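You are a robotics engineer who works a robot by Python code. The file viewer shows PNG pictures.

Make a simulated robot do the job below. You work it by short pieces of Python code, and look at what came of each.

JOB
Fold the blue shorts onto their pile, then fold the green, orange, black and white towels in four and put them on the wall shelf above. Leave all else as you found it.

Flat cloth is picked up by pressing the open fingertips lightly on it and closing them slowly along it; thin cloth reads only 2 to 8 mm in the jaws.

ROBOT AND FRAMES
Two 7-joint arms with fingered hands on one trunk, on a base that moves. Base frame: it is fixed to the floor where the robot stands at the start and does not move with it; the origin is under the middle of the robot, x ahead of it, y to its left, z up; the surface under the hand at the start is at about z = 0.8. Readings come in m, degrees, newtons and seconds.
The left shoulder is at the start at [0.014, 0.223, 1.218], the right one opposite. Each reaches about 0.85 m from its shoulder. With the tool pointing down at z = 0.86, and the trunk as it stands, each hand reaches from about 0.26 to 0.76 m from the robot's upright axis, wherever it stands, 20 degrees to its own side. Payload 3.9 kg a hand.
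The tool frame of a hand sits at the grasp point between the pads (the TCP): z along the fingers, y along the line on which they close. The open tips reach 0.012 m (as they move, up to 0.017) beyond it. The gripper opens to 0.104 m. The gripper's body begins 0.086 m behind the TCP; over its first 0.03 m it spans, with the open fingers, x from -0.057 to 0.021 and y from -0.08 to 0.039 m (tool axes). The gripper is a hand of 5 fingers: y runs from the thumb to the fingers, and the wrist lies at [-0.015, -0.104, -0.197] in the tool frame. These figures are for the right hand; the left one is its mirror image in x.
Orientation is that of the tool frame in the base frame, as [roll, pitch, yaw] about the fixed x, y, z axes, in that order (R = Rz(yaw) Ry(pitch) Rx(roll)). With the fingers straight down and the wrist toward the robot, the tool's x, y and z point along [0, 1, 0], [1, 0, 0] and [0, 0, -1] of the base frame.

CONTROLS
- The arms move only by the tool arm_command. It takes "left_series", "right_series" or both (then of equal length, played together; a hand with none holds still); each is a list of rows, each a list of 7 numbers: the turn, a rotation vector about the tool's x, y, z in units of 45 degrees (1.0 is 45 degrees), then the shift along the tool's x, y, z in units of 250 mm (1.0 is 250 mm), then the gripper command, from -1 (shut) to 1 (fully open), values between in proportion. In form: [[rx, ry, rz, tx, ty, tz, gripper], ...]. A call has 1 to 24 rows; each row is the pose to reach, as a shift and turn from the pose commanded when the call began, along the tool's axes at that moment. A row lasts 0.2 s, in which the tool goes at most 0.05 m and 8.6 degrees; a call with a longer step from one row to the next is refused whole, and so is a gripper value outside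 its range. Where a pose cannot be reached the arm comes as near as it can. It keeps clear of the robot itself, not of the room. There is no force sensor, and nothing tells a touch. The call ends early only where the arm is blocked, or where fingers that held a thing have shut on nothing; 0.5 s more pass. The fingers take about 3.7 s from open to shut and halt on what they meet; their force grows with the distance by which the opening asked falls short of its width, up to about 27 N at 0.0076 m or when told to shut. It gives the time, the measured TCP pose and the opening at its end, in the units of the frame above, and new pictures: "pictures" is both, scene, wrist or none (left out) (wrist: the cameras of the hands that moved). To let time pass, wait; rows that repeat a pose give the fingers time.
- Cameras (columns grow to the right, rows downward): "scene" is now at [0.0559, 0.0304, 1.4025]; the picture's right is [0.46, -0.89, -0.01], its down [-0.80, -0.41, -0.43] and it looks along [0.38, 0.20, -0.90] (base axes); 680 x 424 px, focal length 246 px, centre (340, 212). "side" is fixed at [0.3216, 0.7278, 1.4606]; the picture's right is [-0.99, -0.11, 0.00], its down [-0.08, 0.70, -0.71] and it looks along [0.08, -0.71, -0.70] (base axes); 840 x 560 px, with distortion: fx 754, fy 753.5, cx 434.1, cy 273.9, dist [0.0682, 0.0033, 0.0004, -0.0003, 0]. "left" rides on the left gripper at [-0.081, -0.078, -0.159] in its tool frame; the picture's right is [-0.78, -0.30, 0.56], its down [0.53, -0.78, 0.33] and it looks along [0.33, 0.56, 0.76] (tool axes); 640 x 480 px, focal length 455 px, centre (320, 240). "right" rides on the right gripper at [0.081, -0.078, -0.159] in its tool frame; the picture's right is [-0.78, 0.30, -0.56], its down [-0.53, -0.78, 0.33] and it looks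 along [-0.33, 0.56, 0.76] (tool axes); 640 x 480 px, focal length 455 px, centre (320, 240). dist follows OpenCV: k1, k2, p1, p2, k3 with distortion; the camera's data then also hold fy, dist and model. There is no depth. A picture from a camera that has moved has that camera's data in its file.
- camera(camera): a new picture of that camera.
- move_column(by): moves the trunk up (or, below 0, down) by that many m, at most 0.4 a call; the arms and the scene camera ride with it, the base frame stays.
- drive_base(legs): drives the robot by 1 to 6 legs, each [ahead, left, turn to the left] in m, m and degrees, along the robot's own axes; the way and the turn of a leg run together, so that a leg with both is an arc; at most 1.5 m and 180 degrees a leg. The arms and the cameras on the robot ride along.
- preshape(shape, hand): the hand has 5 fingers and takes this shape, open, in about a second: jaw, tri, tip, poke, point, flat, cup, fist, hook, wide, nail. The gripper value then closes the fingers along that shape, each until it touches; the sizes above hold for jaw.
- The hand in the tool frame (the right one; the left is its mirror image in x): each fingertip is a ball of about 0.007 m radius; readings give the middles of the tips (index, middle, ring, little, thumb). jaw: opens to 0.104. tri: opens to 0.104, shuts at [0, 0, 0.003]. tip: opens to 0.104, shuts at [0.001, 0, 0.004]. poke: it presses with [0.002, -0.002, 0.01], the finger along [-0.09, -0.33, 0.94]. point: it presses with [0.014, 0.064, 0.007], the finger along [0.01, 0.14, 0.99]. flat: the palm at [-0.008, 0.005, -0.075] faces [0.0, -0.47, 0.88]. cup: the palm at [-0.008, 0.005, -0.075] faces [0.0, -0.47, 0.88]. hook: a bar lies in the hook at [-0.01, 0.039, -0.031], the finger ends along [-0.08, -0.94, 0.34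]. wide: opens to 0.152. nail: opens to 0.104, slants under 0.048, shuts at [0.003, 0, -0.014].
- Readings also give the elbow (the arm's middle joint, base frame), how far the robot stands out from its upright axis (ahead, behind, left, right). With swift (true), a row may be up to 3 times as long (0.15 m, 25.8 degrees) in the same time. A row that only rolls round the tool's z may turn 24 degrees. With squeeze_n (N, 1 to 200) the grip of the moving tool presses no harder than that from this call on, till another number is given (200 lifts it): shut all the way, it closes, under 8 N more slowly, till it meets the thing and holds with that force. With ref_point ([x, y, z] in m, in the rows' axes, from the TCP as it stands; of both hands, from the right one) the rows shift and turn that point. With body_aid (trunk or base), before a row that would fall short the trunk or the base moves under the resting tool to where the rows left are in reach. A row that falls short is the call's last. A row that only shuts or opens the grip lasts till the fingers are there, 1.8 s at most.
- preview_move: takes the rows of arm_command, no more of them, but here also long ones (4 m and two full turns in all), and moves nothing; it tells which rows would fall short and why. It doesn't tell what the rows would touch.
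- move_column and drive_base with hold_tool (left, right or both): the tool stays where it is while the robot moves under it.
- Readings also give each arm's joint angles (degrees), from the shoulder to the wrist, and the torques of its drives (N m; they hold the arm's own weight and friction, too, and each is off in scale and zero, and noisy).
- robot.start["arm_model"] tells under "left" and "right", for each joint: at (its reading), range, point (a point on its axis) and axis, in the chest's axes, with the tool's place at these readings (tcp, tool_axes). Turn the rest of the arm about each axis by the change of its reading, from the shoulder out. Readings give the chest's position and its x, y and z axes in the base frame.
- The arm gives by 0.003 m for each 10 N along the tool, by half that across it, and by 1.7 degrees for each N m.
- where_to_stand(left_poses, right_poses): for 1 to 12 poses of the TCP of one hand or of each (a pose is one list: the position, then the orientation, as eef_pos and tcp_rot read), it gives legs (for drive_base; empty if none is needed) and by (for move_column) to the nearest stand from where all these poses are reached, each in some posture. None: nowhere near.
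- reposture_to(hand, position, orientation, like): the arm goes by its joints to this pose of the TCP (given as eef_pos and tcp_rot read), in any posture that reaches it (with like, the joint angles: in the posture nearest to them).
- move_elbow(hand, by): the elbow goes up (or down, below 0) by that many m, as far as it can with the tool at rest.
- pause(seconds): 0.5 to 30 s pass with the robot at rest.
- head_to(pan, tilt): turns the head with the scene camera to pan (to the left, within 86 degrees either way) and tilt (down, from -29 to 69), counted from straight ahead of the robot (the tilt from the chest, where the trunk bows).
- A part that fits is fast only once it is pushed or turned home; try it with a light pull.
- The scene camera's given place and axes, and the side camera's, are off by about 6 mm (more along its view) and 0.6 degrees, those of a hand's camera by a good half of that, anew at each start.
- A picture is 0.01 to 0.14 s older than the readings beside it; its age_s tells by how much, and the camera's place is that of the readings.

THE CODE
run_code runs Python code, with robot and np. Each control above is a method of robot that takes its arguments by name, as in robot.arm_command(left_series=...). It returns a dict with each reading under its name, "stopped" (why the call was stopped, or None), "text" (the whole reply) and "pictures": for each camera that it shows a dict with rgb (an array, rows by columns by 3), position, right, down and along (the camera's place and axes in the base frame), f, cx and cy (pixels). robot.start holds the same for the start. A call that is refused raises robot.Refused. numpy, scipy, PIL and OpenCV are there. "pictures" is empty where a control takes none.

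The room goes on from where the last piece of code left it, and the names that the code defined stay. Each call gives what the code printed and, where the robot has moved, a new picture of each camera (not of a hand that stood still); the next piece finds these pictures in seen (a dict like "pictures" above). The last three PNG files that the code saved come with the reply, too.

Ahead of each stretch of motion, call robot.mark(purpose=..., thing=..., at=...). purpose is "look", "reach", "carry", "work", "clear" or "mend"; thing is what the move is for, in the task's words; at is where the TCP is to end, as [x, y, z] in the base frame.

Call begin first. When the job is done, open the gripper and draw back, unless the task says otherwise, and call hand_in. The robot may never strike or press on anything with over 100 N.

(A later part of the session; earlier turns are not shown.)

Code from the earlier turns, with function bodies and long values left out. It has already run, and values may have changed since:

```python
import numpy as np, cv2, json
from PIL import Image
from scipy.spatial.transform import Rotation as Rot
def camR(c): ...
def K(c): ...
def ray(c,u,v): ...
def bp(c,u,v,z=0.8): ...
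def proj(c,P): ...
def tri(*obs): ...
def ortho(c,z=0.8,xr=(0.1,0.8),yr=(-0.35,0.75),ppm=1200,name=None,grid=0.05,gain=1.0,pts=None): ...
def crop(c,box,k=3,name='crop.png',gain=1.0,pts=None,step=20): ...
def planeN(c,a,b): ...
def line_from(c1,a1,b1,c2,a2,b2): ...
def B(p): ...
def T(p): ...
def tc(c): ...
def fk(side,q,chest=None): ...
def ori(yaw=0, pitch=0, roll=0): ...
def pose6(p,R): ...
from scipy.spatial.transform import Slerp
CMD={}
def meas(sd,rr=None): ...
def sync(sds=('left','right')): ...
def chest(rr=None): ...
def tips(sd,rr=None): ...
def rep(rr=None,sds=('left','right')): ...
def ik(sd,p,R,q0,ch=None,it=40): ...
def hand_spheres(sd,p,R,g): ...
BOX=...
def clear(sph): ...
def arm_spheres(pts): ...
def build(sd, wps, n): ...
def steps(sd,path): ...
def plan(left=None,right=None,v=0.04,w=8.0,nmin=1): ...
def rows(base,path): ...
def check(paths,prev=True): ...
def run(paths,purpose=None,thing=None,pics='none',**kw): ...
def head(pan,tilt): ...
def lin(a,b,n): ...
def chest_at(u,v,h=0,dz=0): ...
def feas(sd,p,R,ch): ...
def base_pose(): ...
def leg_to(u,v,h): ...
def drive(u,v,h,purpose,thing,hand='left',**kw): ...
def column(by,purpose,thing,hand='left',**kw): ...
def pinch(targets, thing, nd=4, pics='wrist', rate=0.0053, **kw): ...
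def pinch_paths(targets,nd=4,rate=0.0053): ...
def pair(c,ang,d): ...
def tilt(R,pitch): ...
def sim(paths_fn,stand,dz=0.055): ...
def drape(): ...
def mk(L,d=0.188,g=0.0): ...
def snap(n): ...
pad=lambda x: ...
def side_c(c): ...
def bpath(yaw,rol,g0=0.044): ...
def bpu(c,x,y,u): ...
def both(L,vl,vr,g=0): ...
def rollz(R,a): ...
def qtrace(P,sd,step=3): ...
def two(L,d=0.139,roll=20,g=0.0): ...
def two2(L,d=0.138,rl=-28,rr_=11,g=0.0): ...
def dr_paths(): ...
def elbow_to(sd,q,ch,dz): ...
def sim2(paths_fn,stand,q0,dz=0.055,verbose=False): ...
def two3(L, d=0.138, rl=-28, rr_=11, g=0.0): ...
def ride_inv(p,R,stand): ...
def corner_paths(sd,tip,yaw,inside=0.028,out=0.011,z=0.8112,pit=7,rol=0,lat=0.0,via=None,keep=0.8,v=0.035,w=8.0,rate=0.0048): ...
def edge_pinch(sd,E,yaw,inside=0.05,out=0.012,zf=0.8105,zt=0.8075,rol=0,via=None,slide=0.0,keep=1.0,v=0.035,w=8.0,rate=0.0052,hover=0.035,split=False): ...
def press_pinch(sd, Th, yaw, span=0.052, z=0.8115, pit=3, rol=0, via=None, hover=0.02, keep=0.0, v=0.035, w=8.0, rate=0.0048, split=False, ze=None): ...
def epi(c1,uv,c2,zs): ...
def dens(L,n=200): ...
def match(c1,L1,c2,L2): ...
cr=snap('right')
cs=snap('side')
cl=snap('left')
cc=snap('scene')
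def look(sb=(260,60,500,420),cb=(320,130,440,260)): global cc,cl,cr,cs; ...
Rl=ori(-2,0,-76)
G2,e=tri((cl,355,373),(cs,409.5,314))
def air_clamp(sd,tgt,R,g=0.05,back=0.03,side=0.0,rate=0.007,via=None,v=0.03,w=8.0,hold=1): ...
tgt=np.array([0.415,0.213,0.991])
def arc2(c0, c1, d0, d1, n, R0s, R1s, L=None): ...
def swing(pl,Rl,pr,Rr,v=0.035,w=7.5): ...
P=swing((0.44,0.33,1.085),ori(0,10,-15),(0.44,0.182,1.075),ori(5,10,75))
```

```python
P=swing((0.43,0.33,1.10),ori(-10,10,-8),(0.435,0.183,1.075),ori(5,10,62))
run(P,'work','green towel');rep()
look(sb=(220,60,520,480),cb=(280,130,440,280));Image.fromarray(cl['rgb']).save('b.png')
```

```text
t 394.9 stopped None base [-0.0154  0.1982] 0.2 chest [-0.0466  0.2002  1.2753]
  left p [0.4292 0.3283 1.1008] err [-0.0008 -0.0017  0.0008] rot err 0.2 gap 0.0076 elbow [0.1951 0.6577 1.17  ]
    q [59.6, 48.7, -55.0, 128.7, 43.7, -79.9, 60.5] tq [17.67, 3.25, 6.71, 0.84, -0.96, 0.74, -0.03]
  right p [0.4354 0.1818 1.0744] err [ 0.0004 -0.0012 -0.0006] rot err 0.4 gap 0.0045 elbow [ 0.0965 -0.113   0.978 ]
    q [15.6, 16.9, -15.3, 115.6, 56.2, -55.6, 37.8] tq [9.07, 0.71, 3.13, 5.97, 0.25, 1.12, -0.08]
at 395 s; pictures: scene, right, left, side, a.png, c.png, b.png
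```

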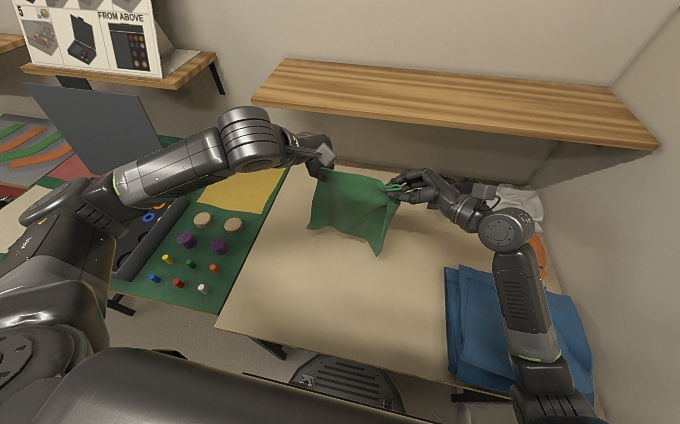

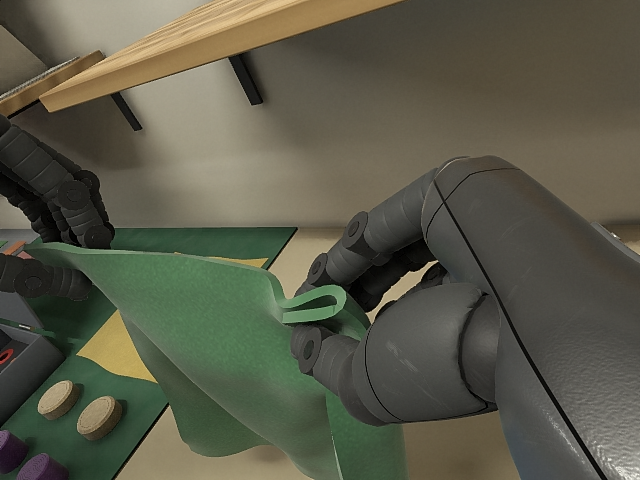

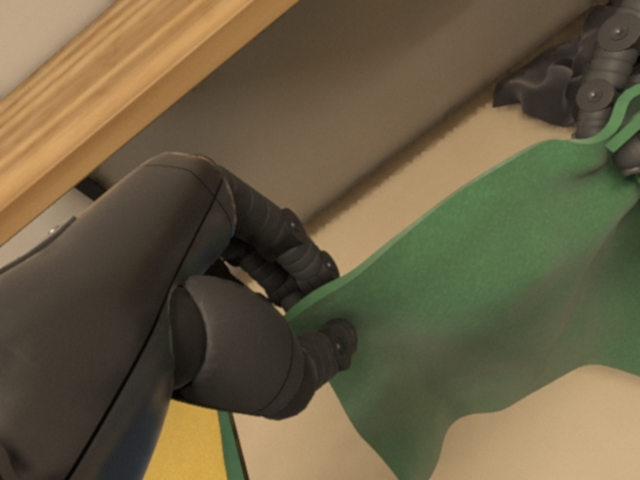

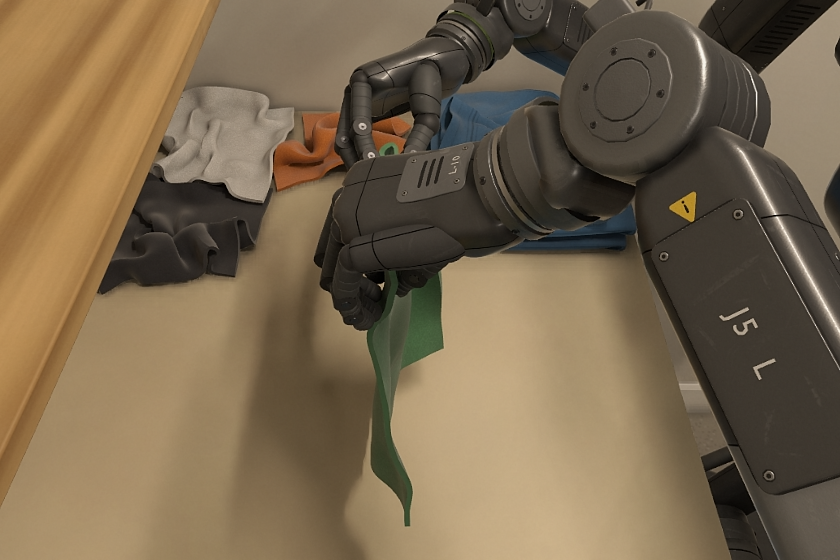

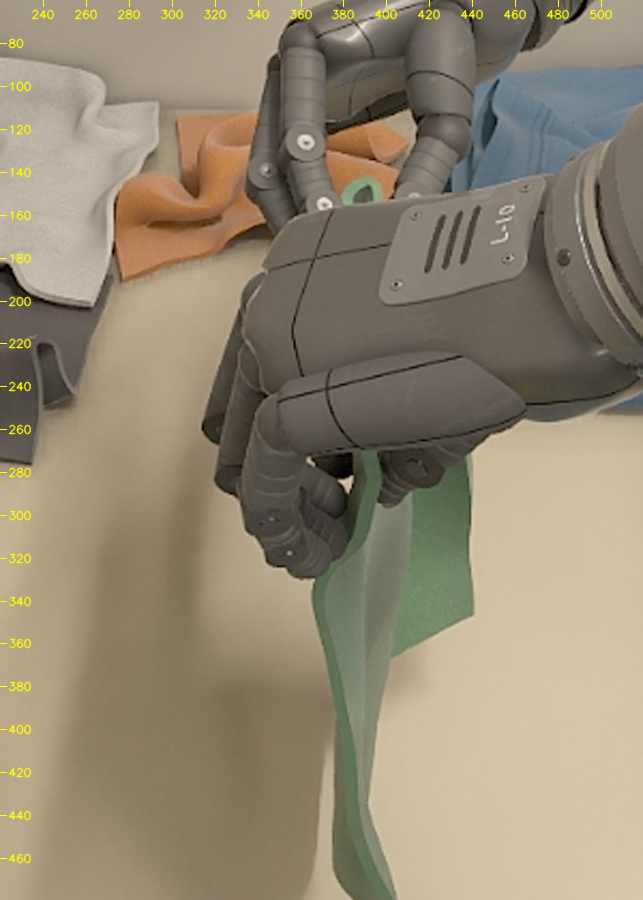

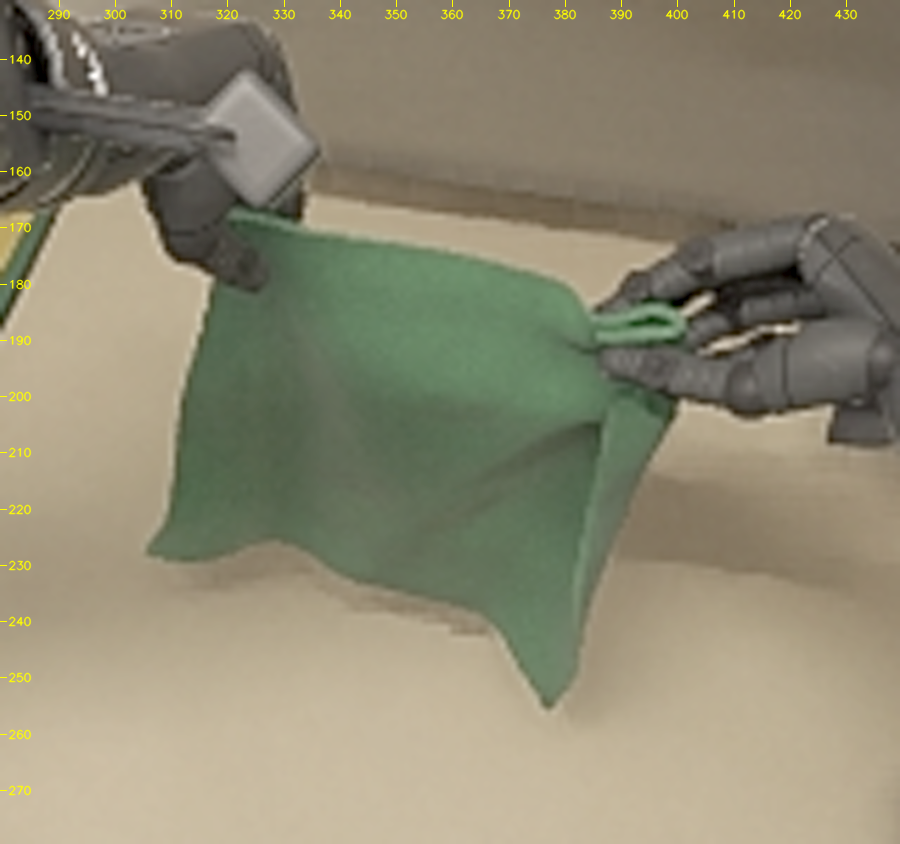

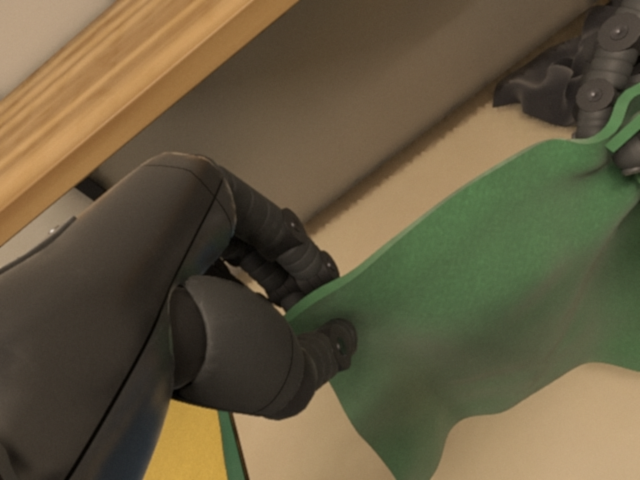

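```python
BOX['cam']=([0.33,0.62,1.40],[0.47,0.76,1.53])
for yl,pl_,rl in [(-80,-12,48),(-65,-8,45),(-90,-5,50)]:
    P=swing((0.44,0.30,1.16),ori(yl,pl_,rl),(0.42,0.225,1.04),ori(-15,5,78))
    check(P,prev=False);qtrace(P,'left',4)
qtrace(P,'right',4)
```

```text
left 15 rows ikerr 0.0003 q [ 82.  44. -71. 128.  53. -75. -17.] elbow [0.24  0.636 1.246] {}
right 15 rows ikerr 0.0002 q [ -3.  -2. -16. 118.  35. -38.  45.] elbow [-0.007 -0.009  0.948] {'pile': (0.042, 'elbow')}
hand-hand (np.float64(0.12395854441115463), 'f', 'f')
    [61, 49, -56, 128, 44, -79, 57]
    [67, 48, -60, 128, 47, -78, 37]
    [74, 46, -65, 128, 50, -77, 12]
    [80, 44, -69, 128, 52, -75, -10]
    [82, 44, -71, 128, 53, -75, -17]
left 13 rows ikerr 0.0003 q [ 83.  39. -72. 127.  47. -85.   0.] elbow [0.259 0.612 1.247] {}
right 13 rows ikerr 0.0003 q [ -3.  -2. -16. 118.  35. -38.  45.] elbow [-0.007 -0.009  0.948] {'pile': (0.042, 'elbow')}
hand-hand (np.float64(0.12259921636635672), 'f', 'f')
    [61, 49, -56, 128, 44, -80, 57]
    [69, 46, -61, 127, 46, -83, 38]
    [78, 41, -67, 127, 47, -85, 16]
    [83, 39, -72, 127, 47, -85, 0]
left 16 rows ikerr 0.0003 q [ 77.  52. -69. 129.  59. -57. -29.] elbow [0.203 0.671 1.235] {}
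right 16 rows ikerr 0.0002 q [ -3.  -2. -16. 118.  35. -38.  45.] elbow [-0.007 -0.009  0.948] {'pile': (0.042, 'elbow')}
hand-hand (np.float64(0.13206357259993612), 'f', 'f')
    [60, 49, -55, 128, 44, -79, 57]
    [64, 50, -59, 129, 45, -73, 38]
    [70, 52, -62, 130, 49, -66, 12]
    [75, 52, -66, 129, 55, -60, -14]
    [77, 52, -69, 129, 59, -57, -29]
    [15, 16, -15, 116, 55, -55, 39]
    [10, 13, -15, 117, 50, -51, 40]
    [4, 8, -15, 118, 44, -46, 43]
    [-1, 2, -15, 118, 38, -41, 44]
    [-3, -2, -16, 118, 35, -38, 45]
at 395 s; pictures: none, as the robot has not moved
```

```python
P=swing((0.46,0.27,1.16),ori(-80,-10,48),(0.445,0.19,1.045),ori(-3,5,70))
check(P,prev=False)
run(P,'work','green towel');
p,R,g=CMD['right']
P2={'right':lin((p,R,0.005),(p+[0.003,-0.004,0],R,0.045),6)}
sv=CMD['right'];CMD['right']=P2['right'][-1]
P2['right']+=plan(right=[((0.43,0.12,1.0),ori(-3,5,72),0.05)],v=0.03)['right'];CMD['right']=sv
run(P2,'clear','green towel');rep()
robot.pause(seconds=0.6)
look(sb=(220,60,520,480),cb=(300,120,440,280));Image.fromarray(cr['rgb']).save('b.png')
```

```text
left 15 rows ikerr 0.0003 q [ 82.  39. -73. 123.  51. -73. -16.] elbow [0.258 0.612 1.246] {}
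right 15 rows ikerr 0.0000 q [ 10.  11. -14. 112.  52. -49.  41.] elbow [ 0.066 -0.083  0.962] {'pile': (0.042, 'elbow')}
hand-hand (np.float64(0.11904722725937465), 'f', 'f')
t 403.7 stopped None base [-0.0154  0.1982] 0.2 chest [-0.0464  0.1995  1.2747]
  left p [0.4595 0.2676 1.1598] err [-0.0005 -0.0024 -0.0002] rot err 0.3 gap 0.0071 elbow [0.26   0.6108 1.247 ]
    q [82.8, 38.4, -72.9, 123.1, 50.8, -72.7, -15.2] tq [19.68, -0.69, 7.56, -0.42, -1.04, 0.89, 0.08]
  right p [0.4302 0.1199 0.9989] err [ 0.0002 -0.0001 -0.0011] rot err 0.4 gap 0.0486 elbow [ 0.0258 -0.149   0.974 ]
    q [2.7, 23.2, -11.1, 108.8, 73.7, -39.7, 26.8] tq [6.66, 2.52, 3.36, 6.8, 0.43, 0.79, -0.04]
at 405 s; pictures: scene, right, left, side, a.png, c.png, b.png
```

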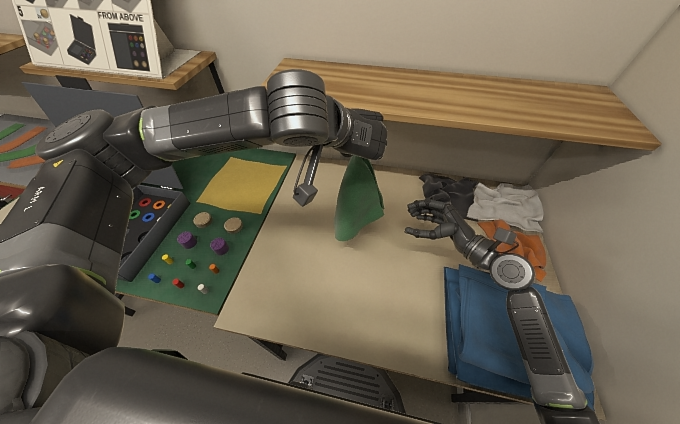

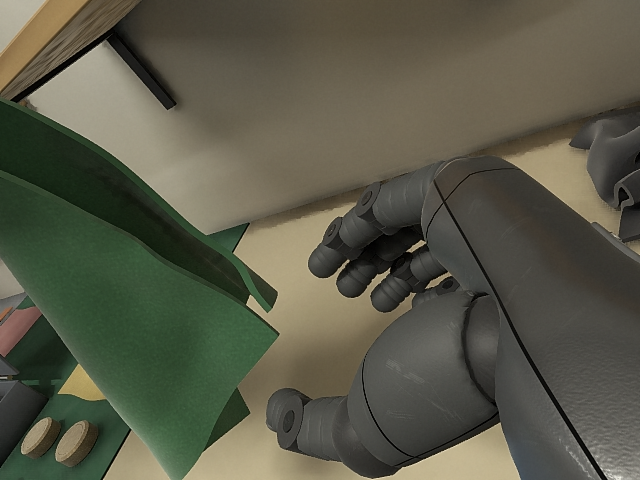

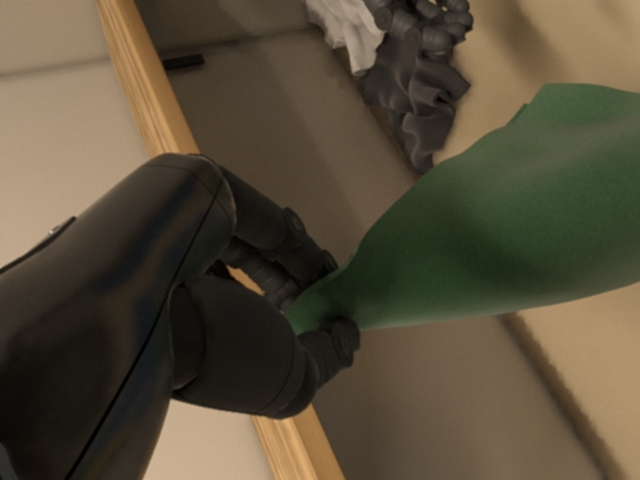

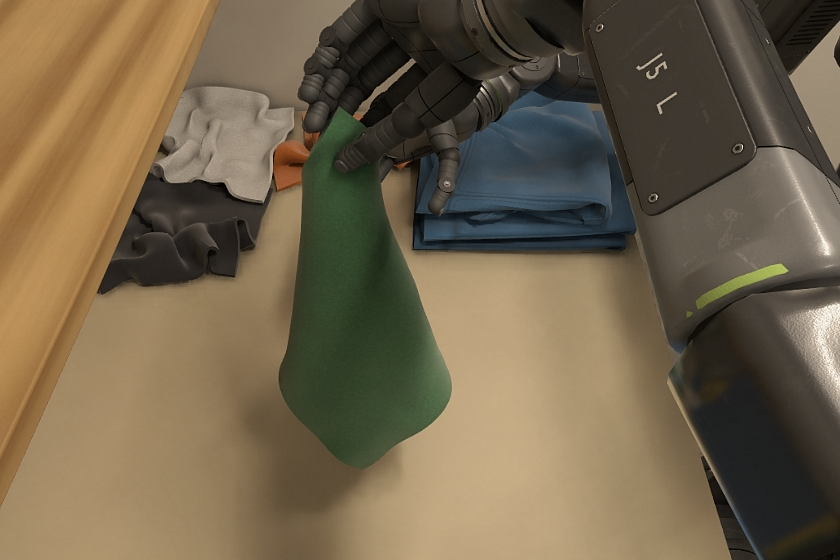

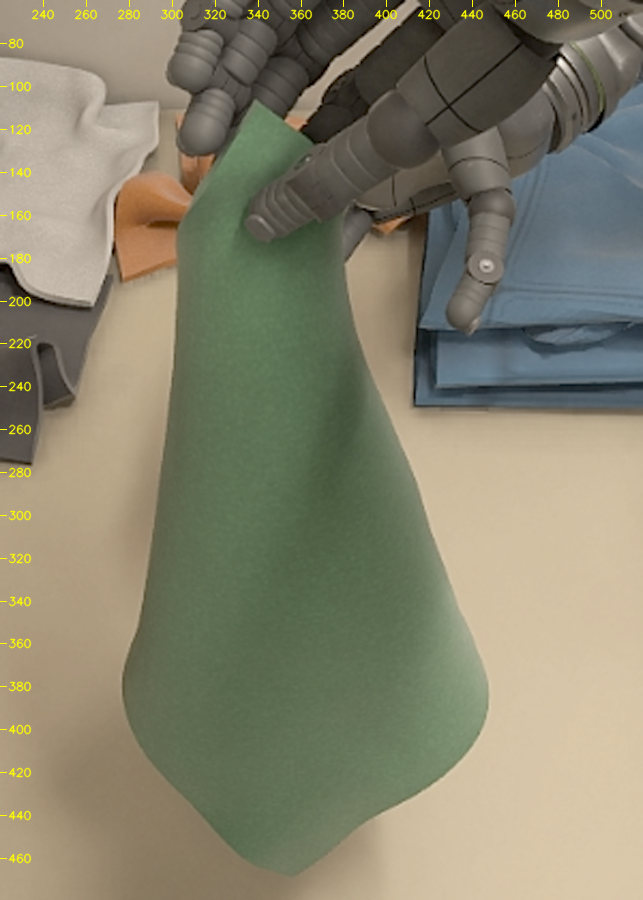

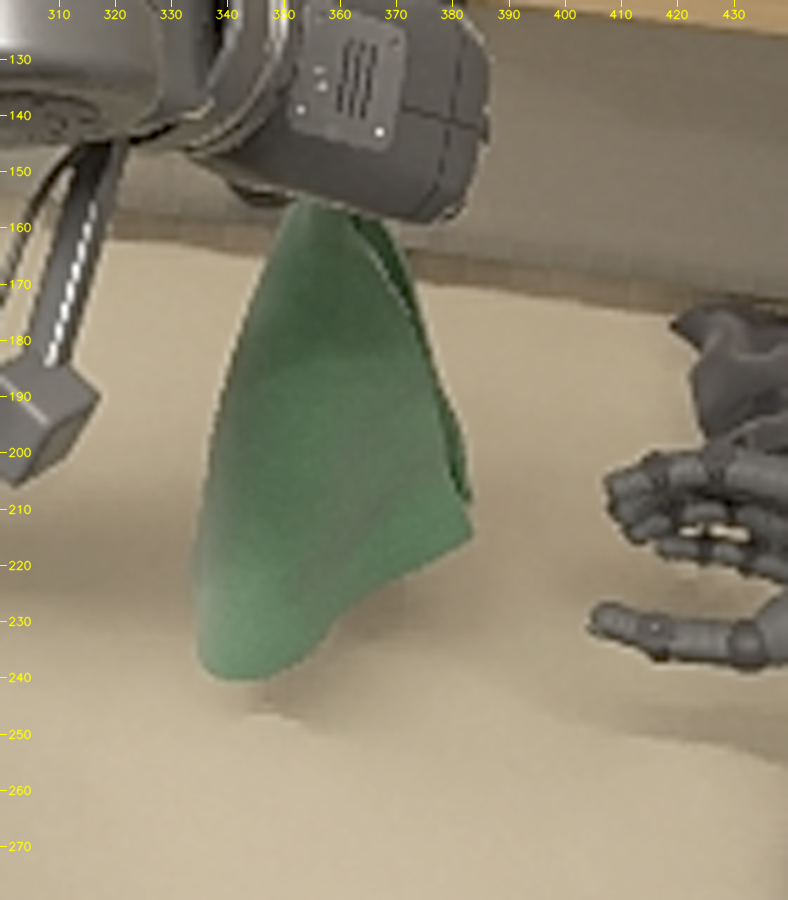

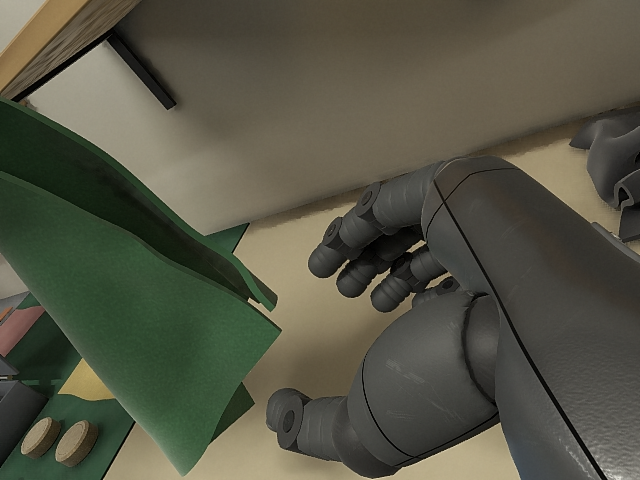

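```python
look(None,cb=(330,150,400,250));crop(cr,(100,180,330,480),3,'b.png',gain=1.7);crop(cl,(440,40,640,240),4,'a.png',gain=1.7)
```

```text
at 407 s; pictures: c.png, b.png, a.png
```

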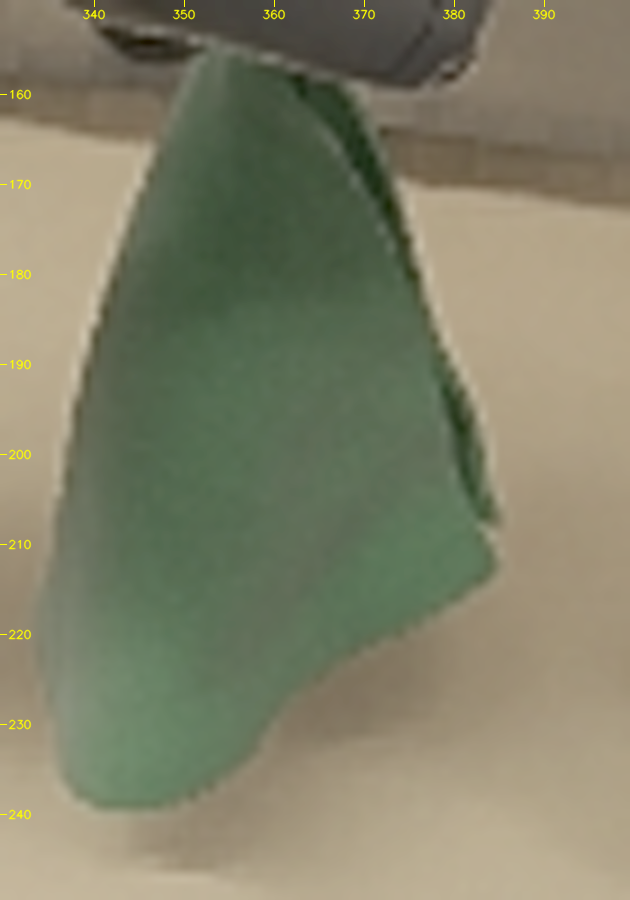

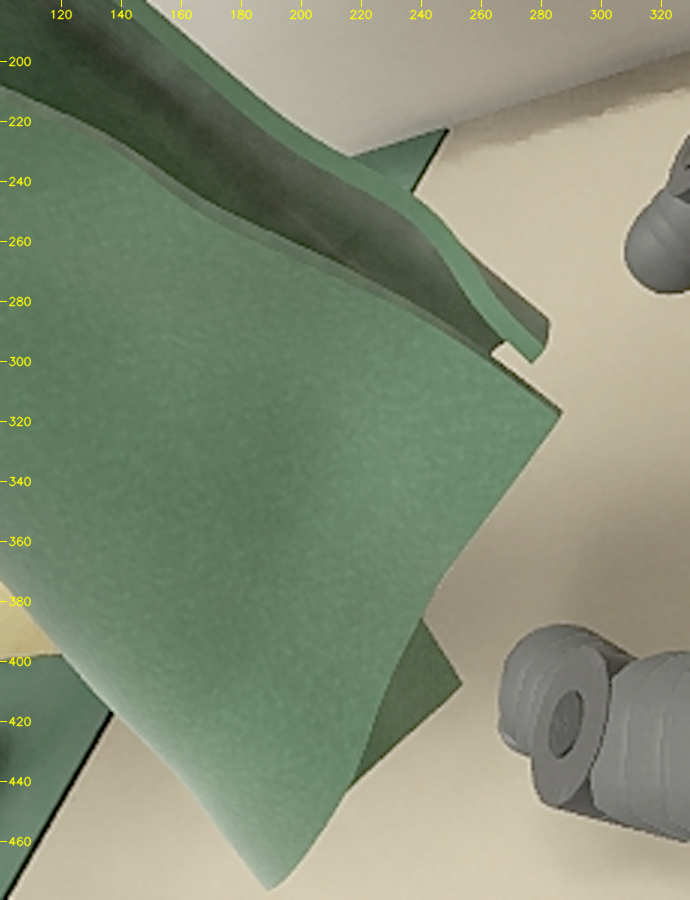

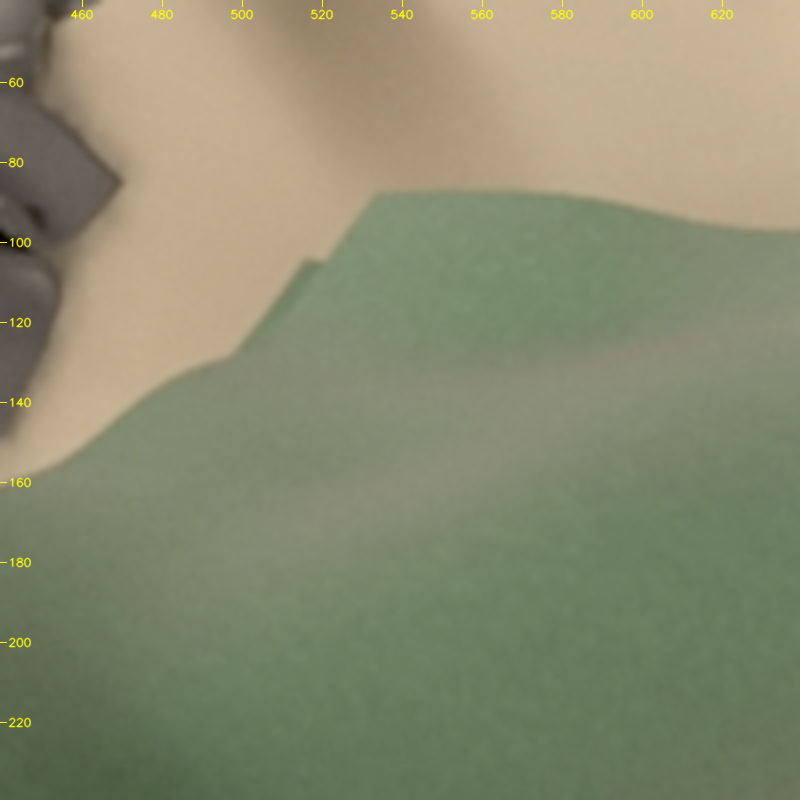

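```python
P=plan(left=[((0.46,0.275,1.16),ori(-85,5,27),0.0)],v=0.03,w=5)
run(P,'carry','green towel');
robot.pause(seconds=1.0)
look(None,cb=(320,140,420,260));Image.fromarray(cr['rgb']).save('b.png');Image.fromarray(cl['rgb']).save('a.png')
```

```text
at 411 s; pictures: scene, left, side, c.png, b.png, a.png
```

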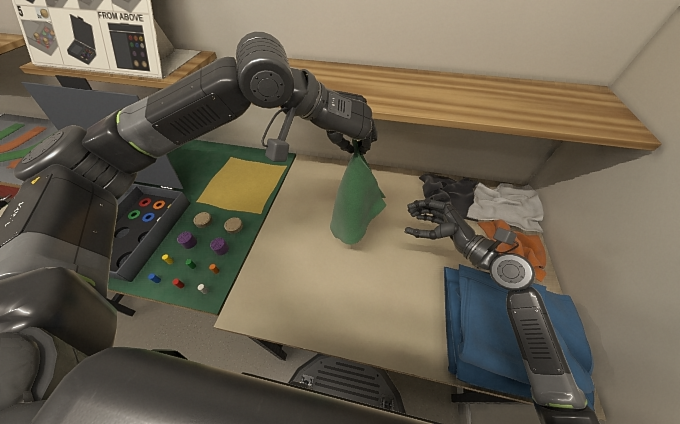

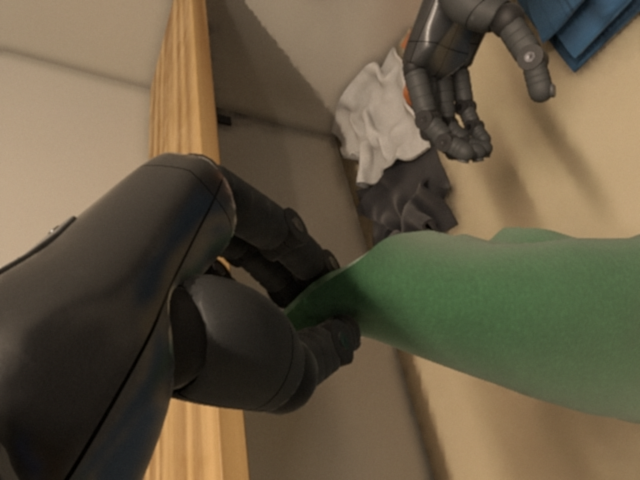

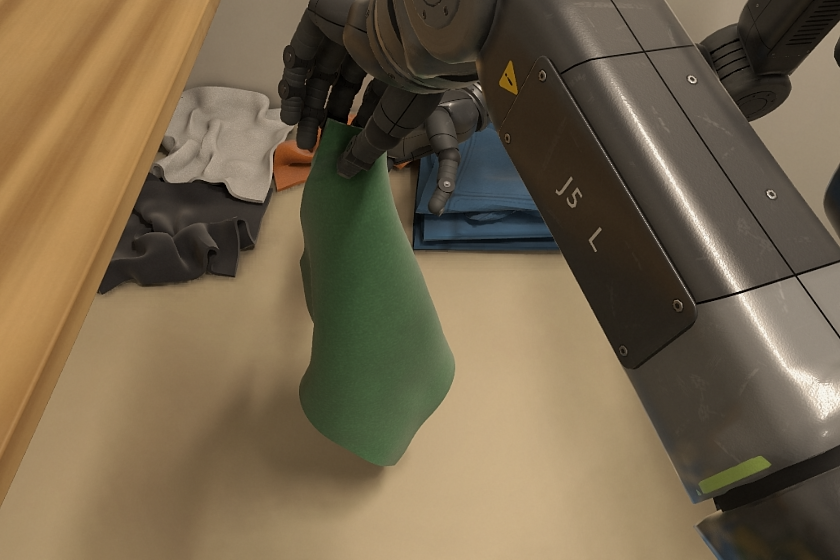

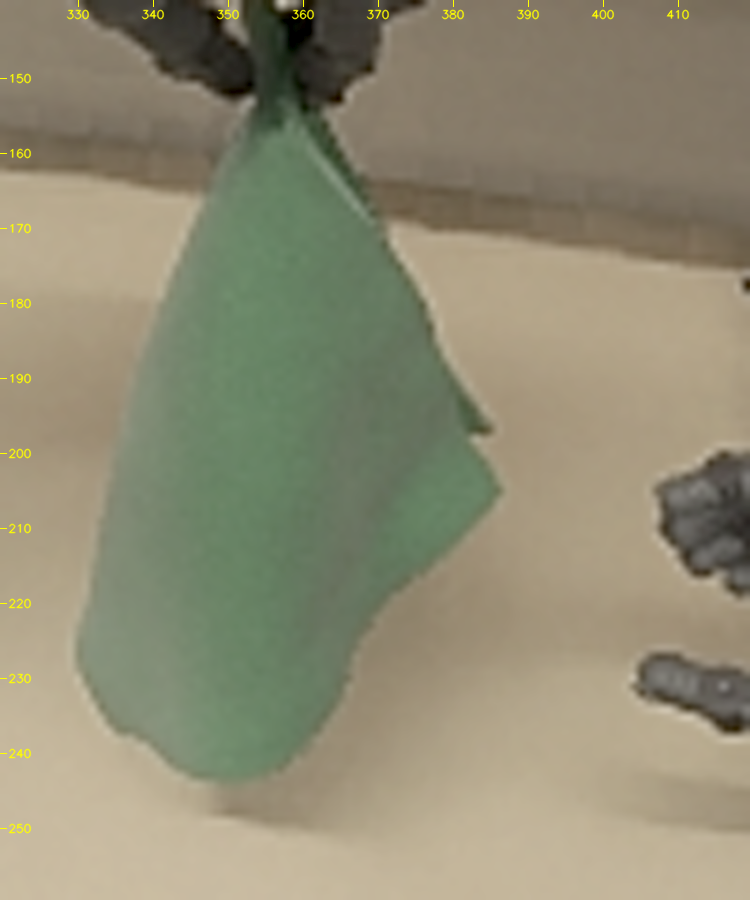

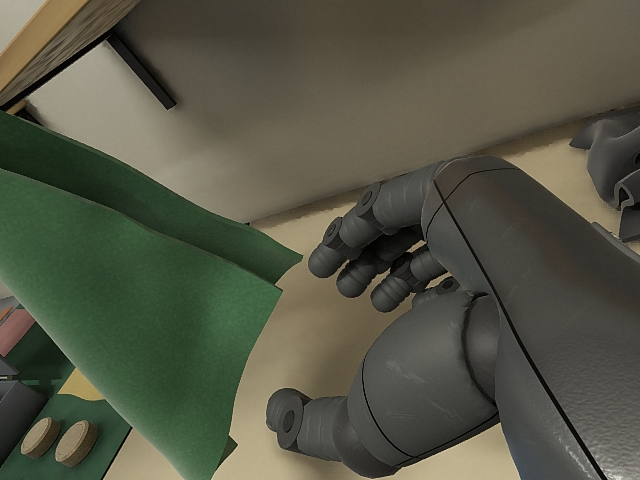

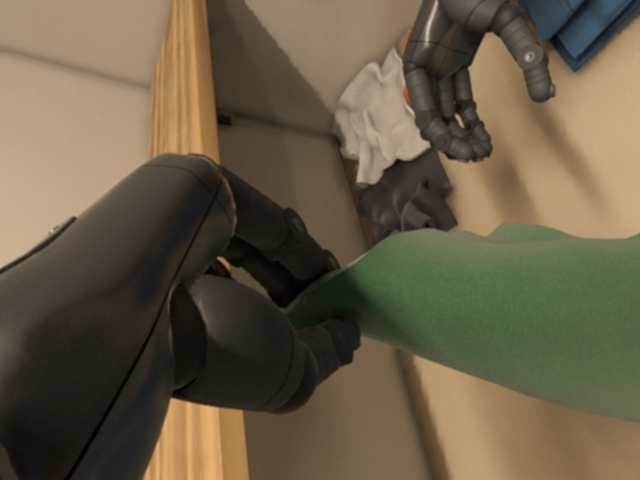

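```python
print('G1',tri((cr,283,290),(cc,386,204.5)),tri((cr,283,290),(cc,386,204.5),(cl,499,224)))
print('G3',tri((cr,303,256),(cc,385,197)))
e1c=[(359,156),(366,166),(371,175),(376,186),(380,195),(386,204.5)]
print('near edge');E=match(cr,[(240,268),(190,245),(130,218),(70,193),(10,172)],cc,e1c)
e3c=[(362,153),(368,165),(374,177),(378,186),(385,197)]
print('far edge');E=match(cr,[(250,227),(200,205),(130,168),(70,138),(10,113)],cc,e3c)
print('low edge');E=match(cr,[(270,315),(255,345),(240,385),(232,430)],cc,[(386,204.5),(378,213),(370,220),(366,228),(362,237),(355,243)])
look(None,None)
crop(cr,(100,180,330,480),3,'b.png',gain=1.7);
```

```text
G1 (array([0.4821, 0.1833, 0.9719]), [0.0015, 0.0015]) (array([0.4778, 0.1797, 0.9768]), [0.0024, 0.0041, 0.0029])
G3 (array([0.5168, 0.1879, 0.9639]), [0.0004, 0.0004])
near edge
(240, 268) (array([0.4779, 0.1949, 0.9978]), [0.0001, 0.0001])
(190, 245) (array([0.4744, 0.2085, 1.0259]), [0.0002, 0.0002])
(130, 218) (array([0.4674, 0.2197, 1.0579]), [0.0, 0.0])
(70, 193) (array([0.46  , 0.2292, 1.086 ]), [0.0002, 0.0002])
(10, 172) (array([0.4521, 0.2377, 1.1101]), [0.0, 0.0])
far edge
(250, 227) (array([0.517 , 0.2088, 0.9977]), [0.0001, 0.0001])
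(200, 205) (array([0.5079, 0.22  , 1.0298]), [0.0002, 0.0002])
(130, 168) (array([0.5039, 0.239 , 1.0713]), [0.0001, 0.0001])
(70, 138) (array([0.4983, 0.2522, 1.1032]), [0.0001, 0.0001])
(10, 113) (array([0.4862, 0.258 , 1.1294]), [0.0015, 0.0015])
low edge
(270, 315) (array([0.4691, 0.1943, 0.9636]), [0.0001, 0.0001])
(255, 345) (array([0.4545, 0.2073, 0.9543]), [0.0002, 0.0002])
(240, 385) (array([0.4351, 0.2208, 0.9417]), [0.0002, 0.0002])
(232, 430) (array([0.4128, 0.2286, 0.9264]), [0.0003, 0.0003])
at 413 s; pictures: b.png
```

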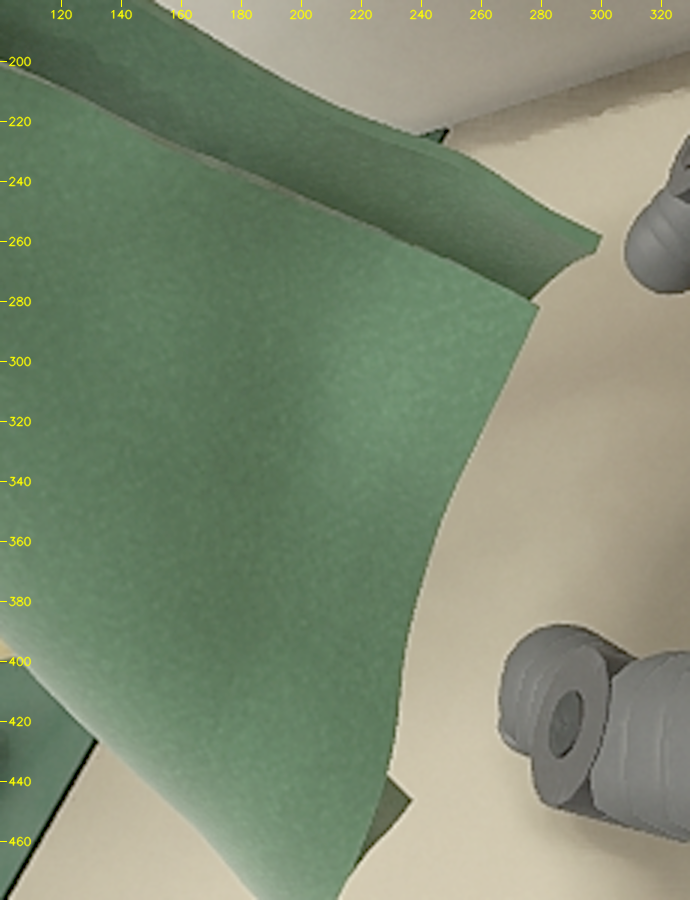

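```python
Rr=ori(32,-5,68);tgt=np.array([0.465,0.209,0.982])
P={'right':air_clamp('right',tgt,Rr,g=0.04,back=0.045,side=-0.001)};check(P,prev=False);qtrace(P,'right')
run(P,'reach','green towel',squeeze_n=12);rep(sds=['right'])
look(None,cb=(320,140,440,260));Image.fromarray(cr['rgb']).save('b.png')
```

```text
right 14 rows ikerr 0.0002 q [ 36.  15. -28.  70.  92. -69.   8.] elbow [ 0.194 -0.099  1.028] {'shelf': (0.051, 'wrist'), 'pile': (0.055, 'elbow')}
    [9, 24, -13, 103, 79, -44, 23]
    [30, 21, -21, 80, 92, -62, 12]
    [38, 15, -27, 68, 93, -71, 7]
    [36, 15, -28, 70, 92, -69, 8]
    [36, 15, -28, 70, 92, -69, 8]
    [36, 15, -28, 70, 92, -69, 8]
t 418.5 stopped None base [-0.0154  0.1982] 0.2 chest [-0.0452  0.2002  1.2747]
  right p [0.4655 0.2089 0.9809] err [ 0.0005 -0.0001 -0.0011] rot err 0.4 gap 0.0048 elbow [ 0.1921 -0.0961  1.025 ]
    q [35.4, 14.5, -26.9, 70.7, 91.6, -69.6, 7.5] tq [14.24, 0.74, 3.62, 6.15, 0.95, 0.3, -0.08]
at 419 s; pictures: scene, right, side, c.png, b.png
```

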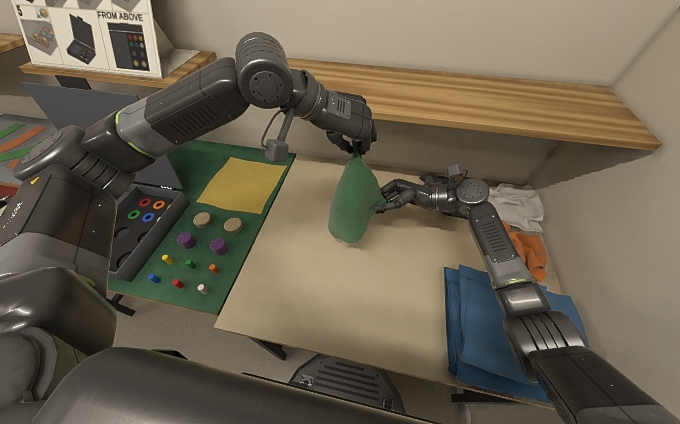

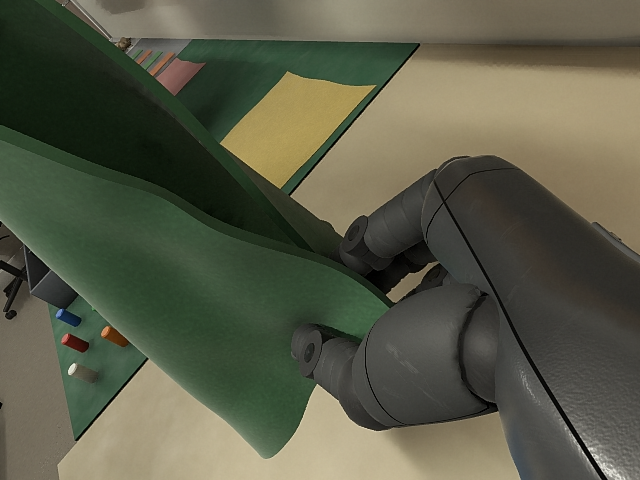

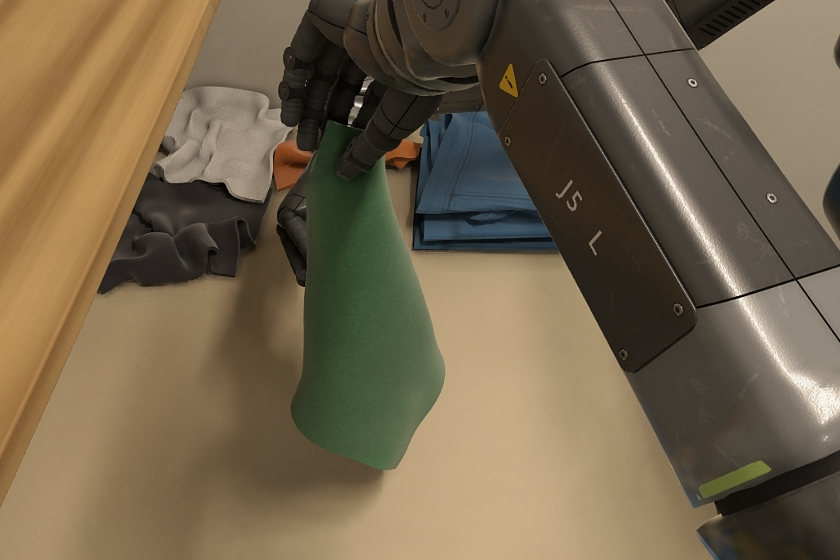

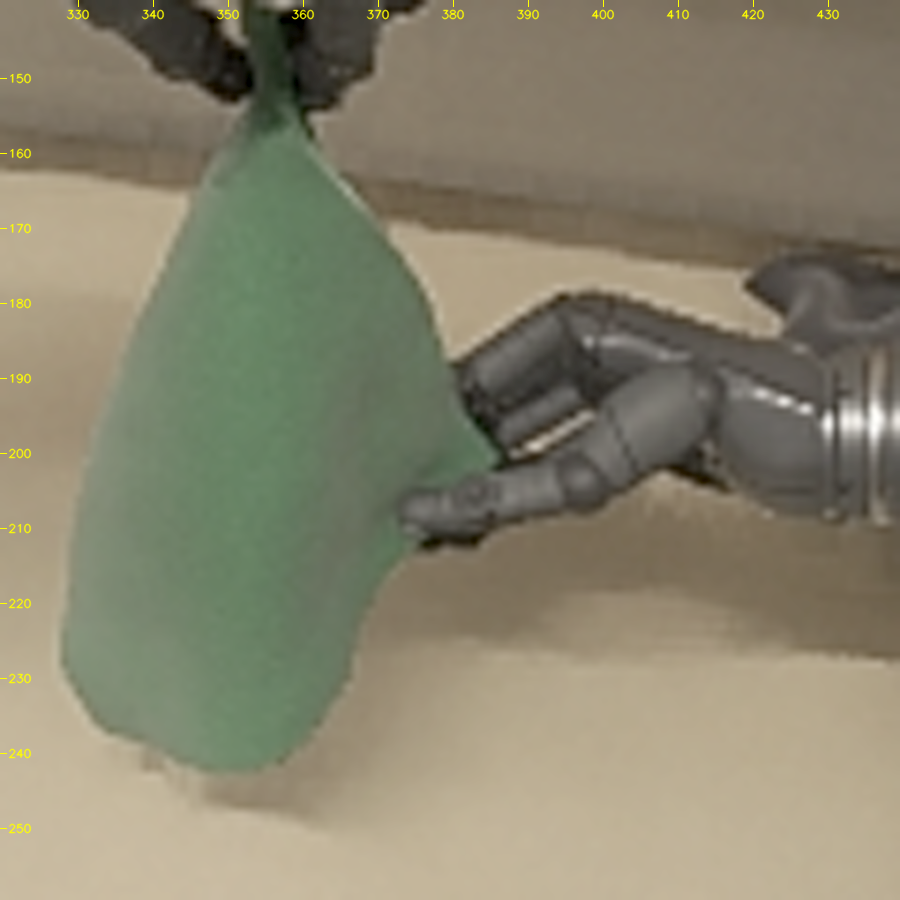

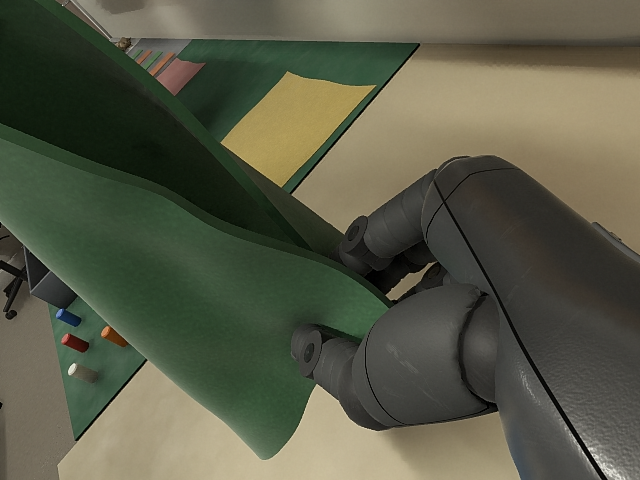

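```python
P=swing((0.41,0.378,1.055),ori(0,14,-10),(0.41,0.184,1.055),ori(0,14,10))
check(P);qtrace(P,'left',4);qtrace(P,'right',4)
run(P,'work','green towel');rep()
look(sb=(220,100,520,560),cb=(280,150,440,290))
```

```text
left 14 rows ikerr 0.0000 q [ 49.  60. -58. 136.  29. -73.  74.] elbow [0.136 0.698 1.166] {}
right 14 rows ikerr 0.0000 q [  41.   18.  -53.  127.    7. -100.   63.] elbow [ 0.211 -0.11   1.045] {'pile': (0.073, 'elbow')}
hand-hand (np.float64(0.02568126451010616), 'cam', 'cam')
preview: every row is in reach
left fingertips at the last pose, as now bent (base frame): [[0.375, 0.417, 1.055], [0.372, 0.433, 1.053], [0.365, 0.449, 1.052], [0.362, 0.466, 1.061], [0.359, 0.419, 1.054]]
right fingertips at the last pose, as now bent (base frame): [[0.395, 0.238, 1.054], [0.396, 0.221, 1.052], [0.395, 0.203, 1.05], [0.396, 0.187, 1.06], [0.382, 0.231, 1.052]]
    [77, 46, -63, 114, 79, -60, -22]
    [70, 55, -62, 123, 64, -57, 7]
    [59, 60, -59, 132, 44, -61, 43]
    [50, 60, -58, 135, 30, -71, 70]
    [49, 60, -58, 136, 29, -73, 74]
    [35, 16, -28, 75, 88, -68, 11]
    [32, 25, -33, 99, 66, -62, 32]
    [34, 26, -40, 119, 33, -75, 55]
    [40, 20, -51, 127, 10, -96, 63]
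    [41, 18, -53, 127, 7, -100, 63]
t 423.0 stopped None base [-0.0154  0.1982] 0.2 chest [-0.0465  0.201   1.2739]
  left p [0.4095 0.3765 1.0554] err [-0.0005 -0.0015  0.0004] rot err 0.2 gap 0.0052 elbow [0.1371 0.6958 1.163 ]
    q [49.0, 59.2, -57.0, 135.9, 28.9, -74.0, 73.1] tq [14.46, 5.79, 6.6, 2.11, -1.07, 0.72, -0.01]
  right p [0.4101 0.184  1.054 ] err [ 0.0001  0.     -0.001 ] rot err 0.4 gap 0.0052 elbow [ 0.206  -0.1068  1.04  ]
    q [40.1, 17.4, -51.9, 127.1, 6.4, -99.9, 61.8] tq [10.67, -0.81, 4.07, 3.91, -0.8, 0.61, -0.03]
at 423 s; pictures: scene, right, left, side, a.png, c.png
```

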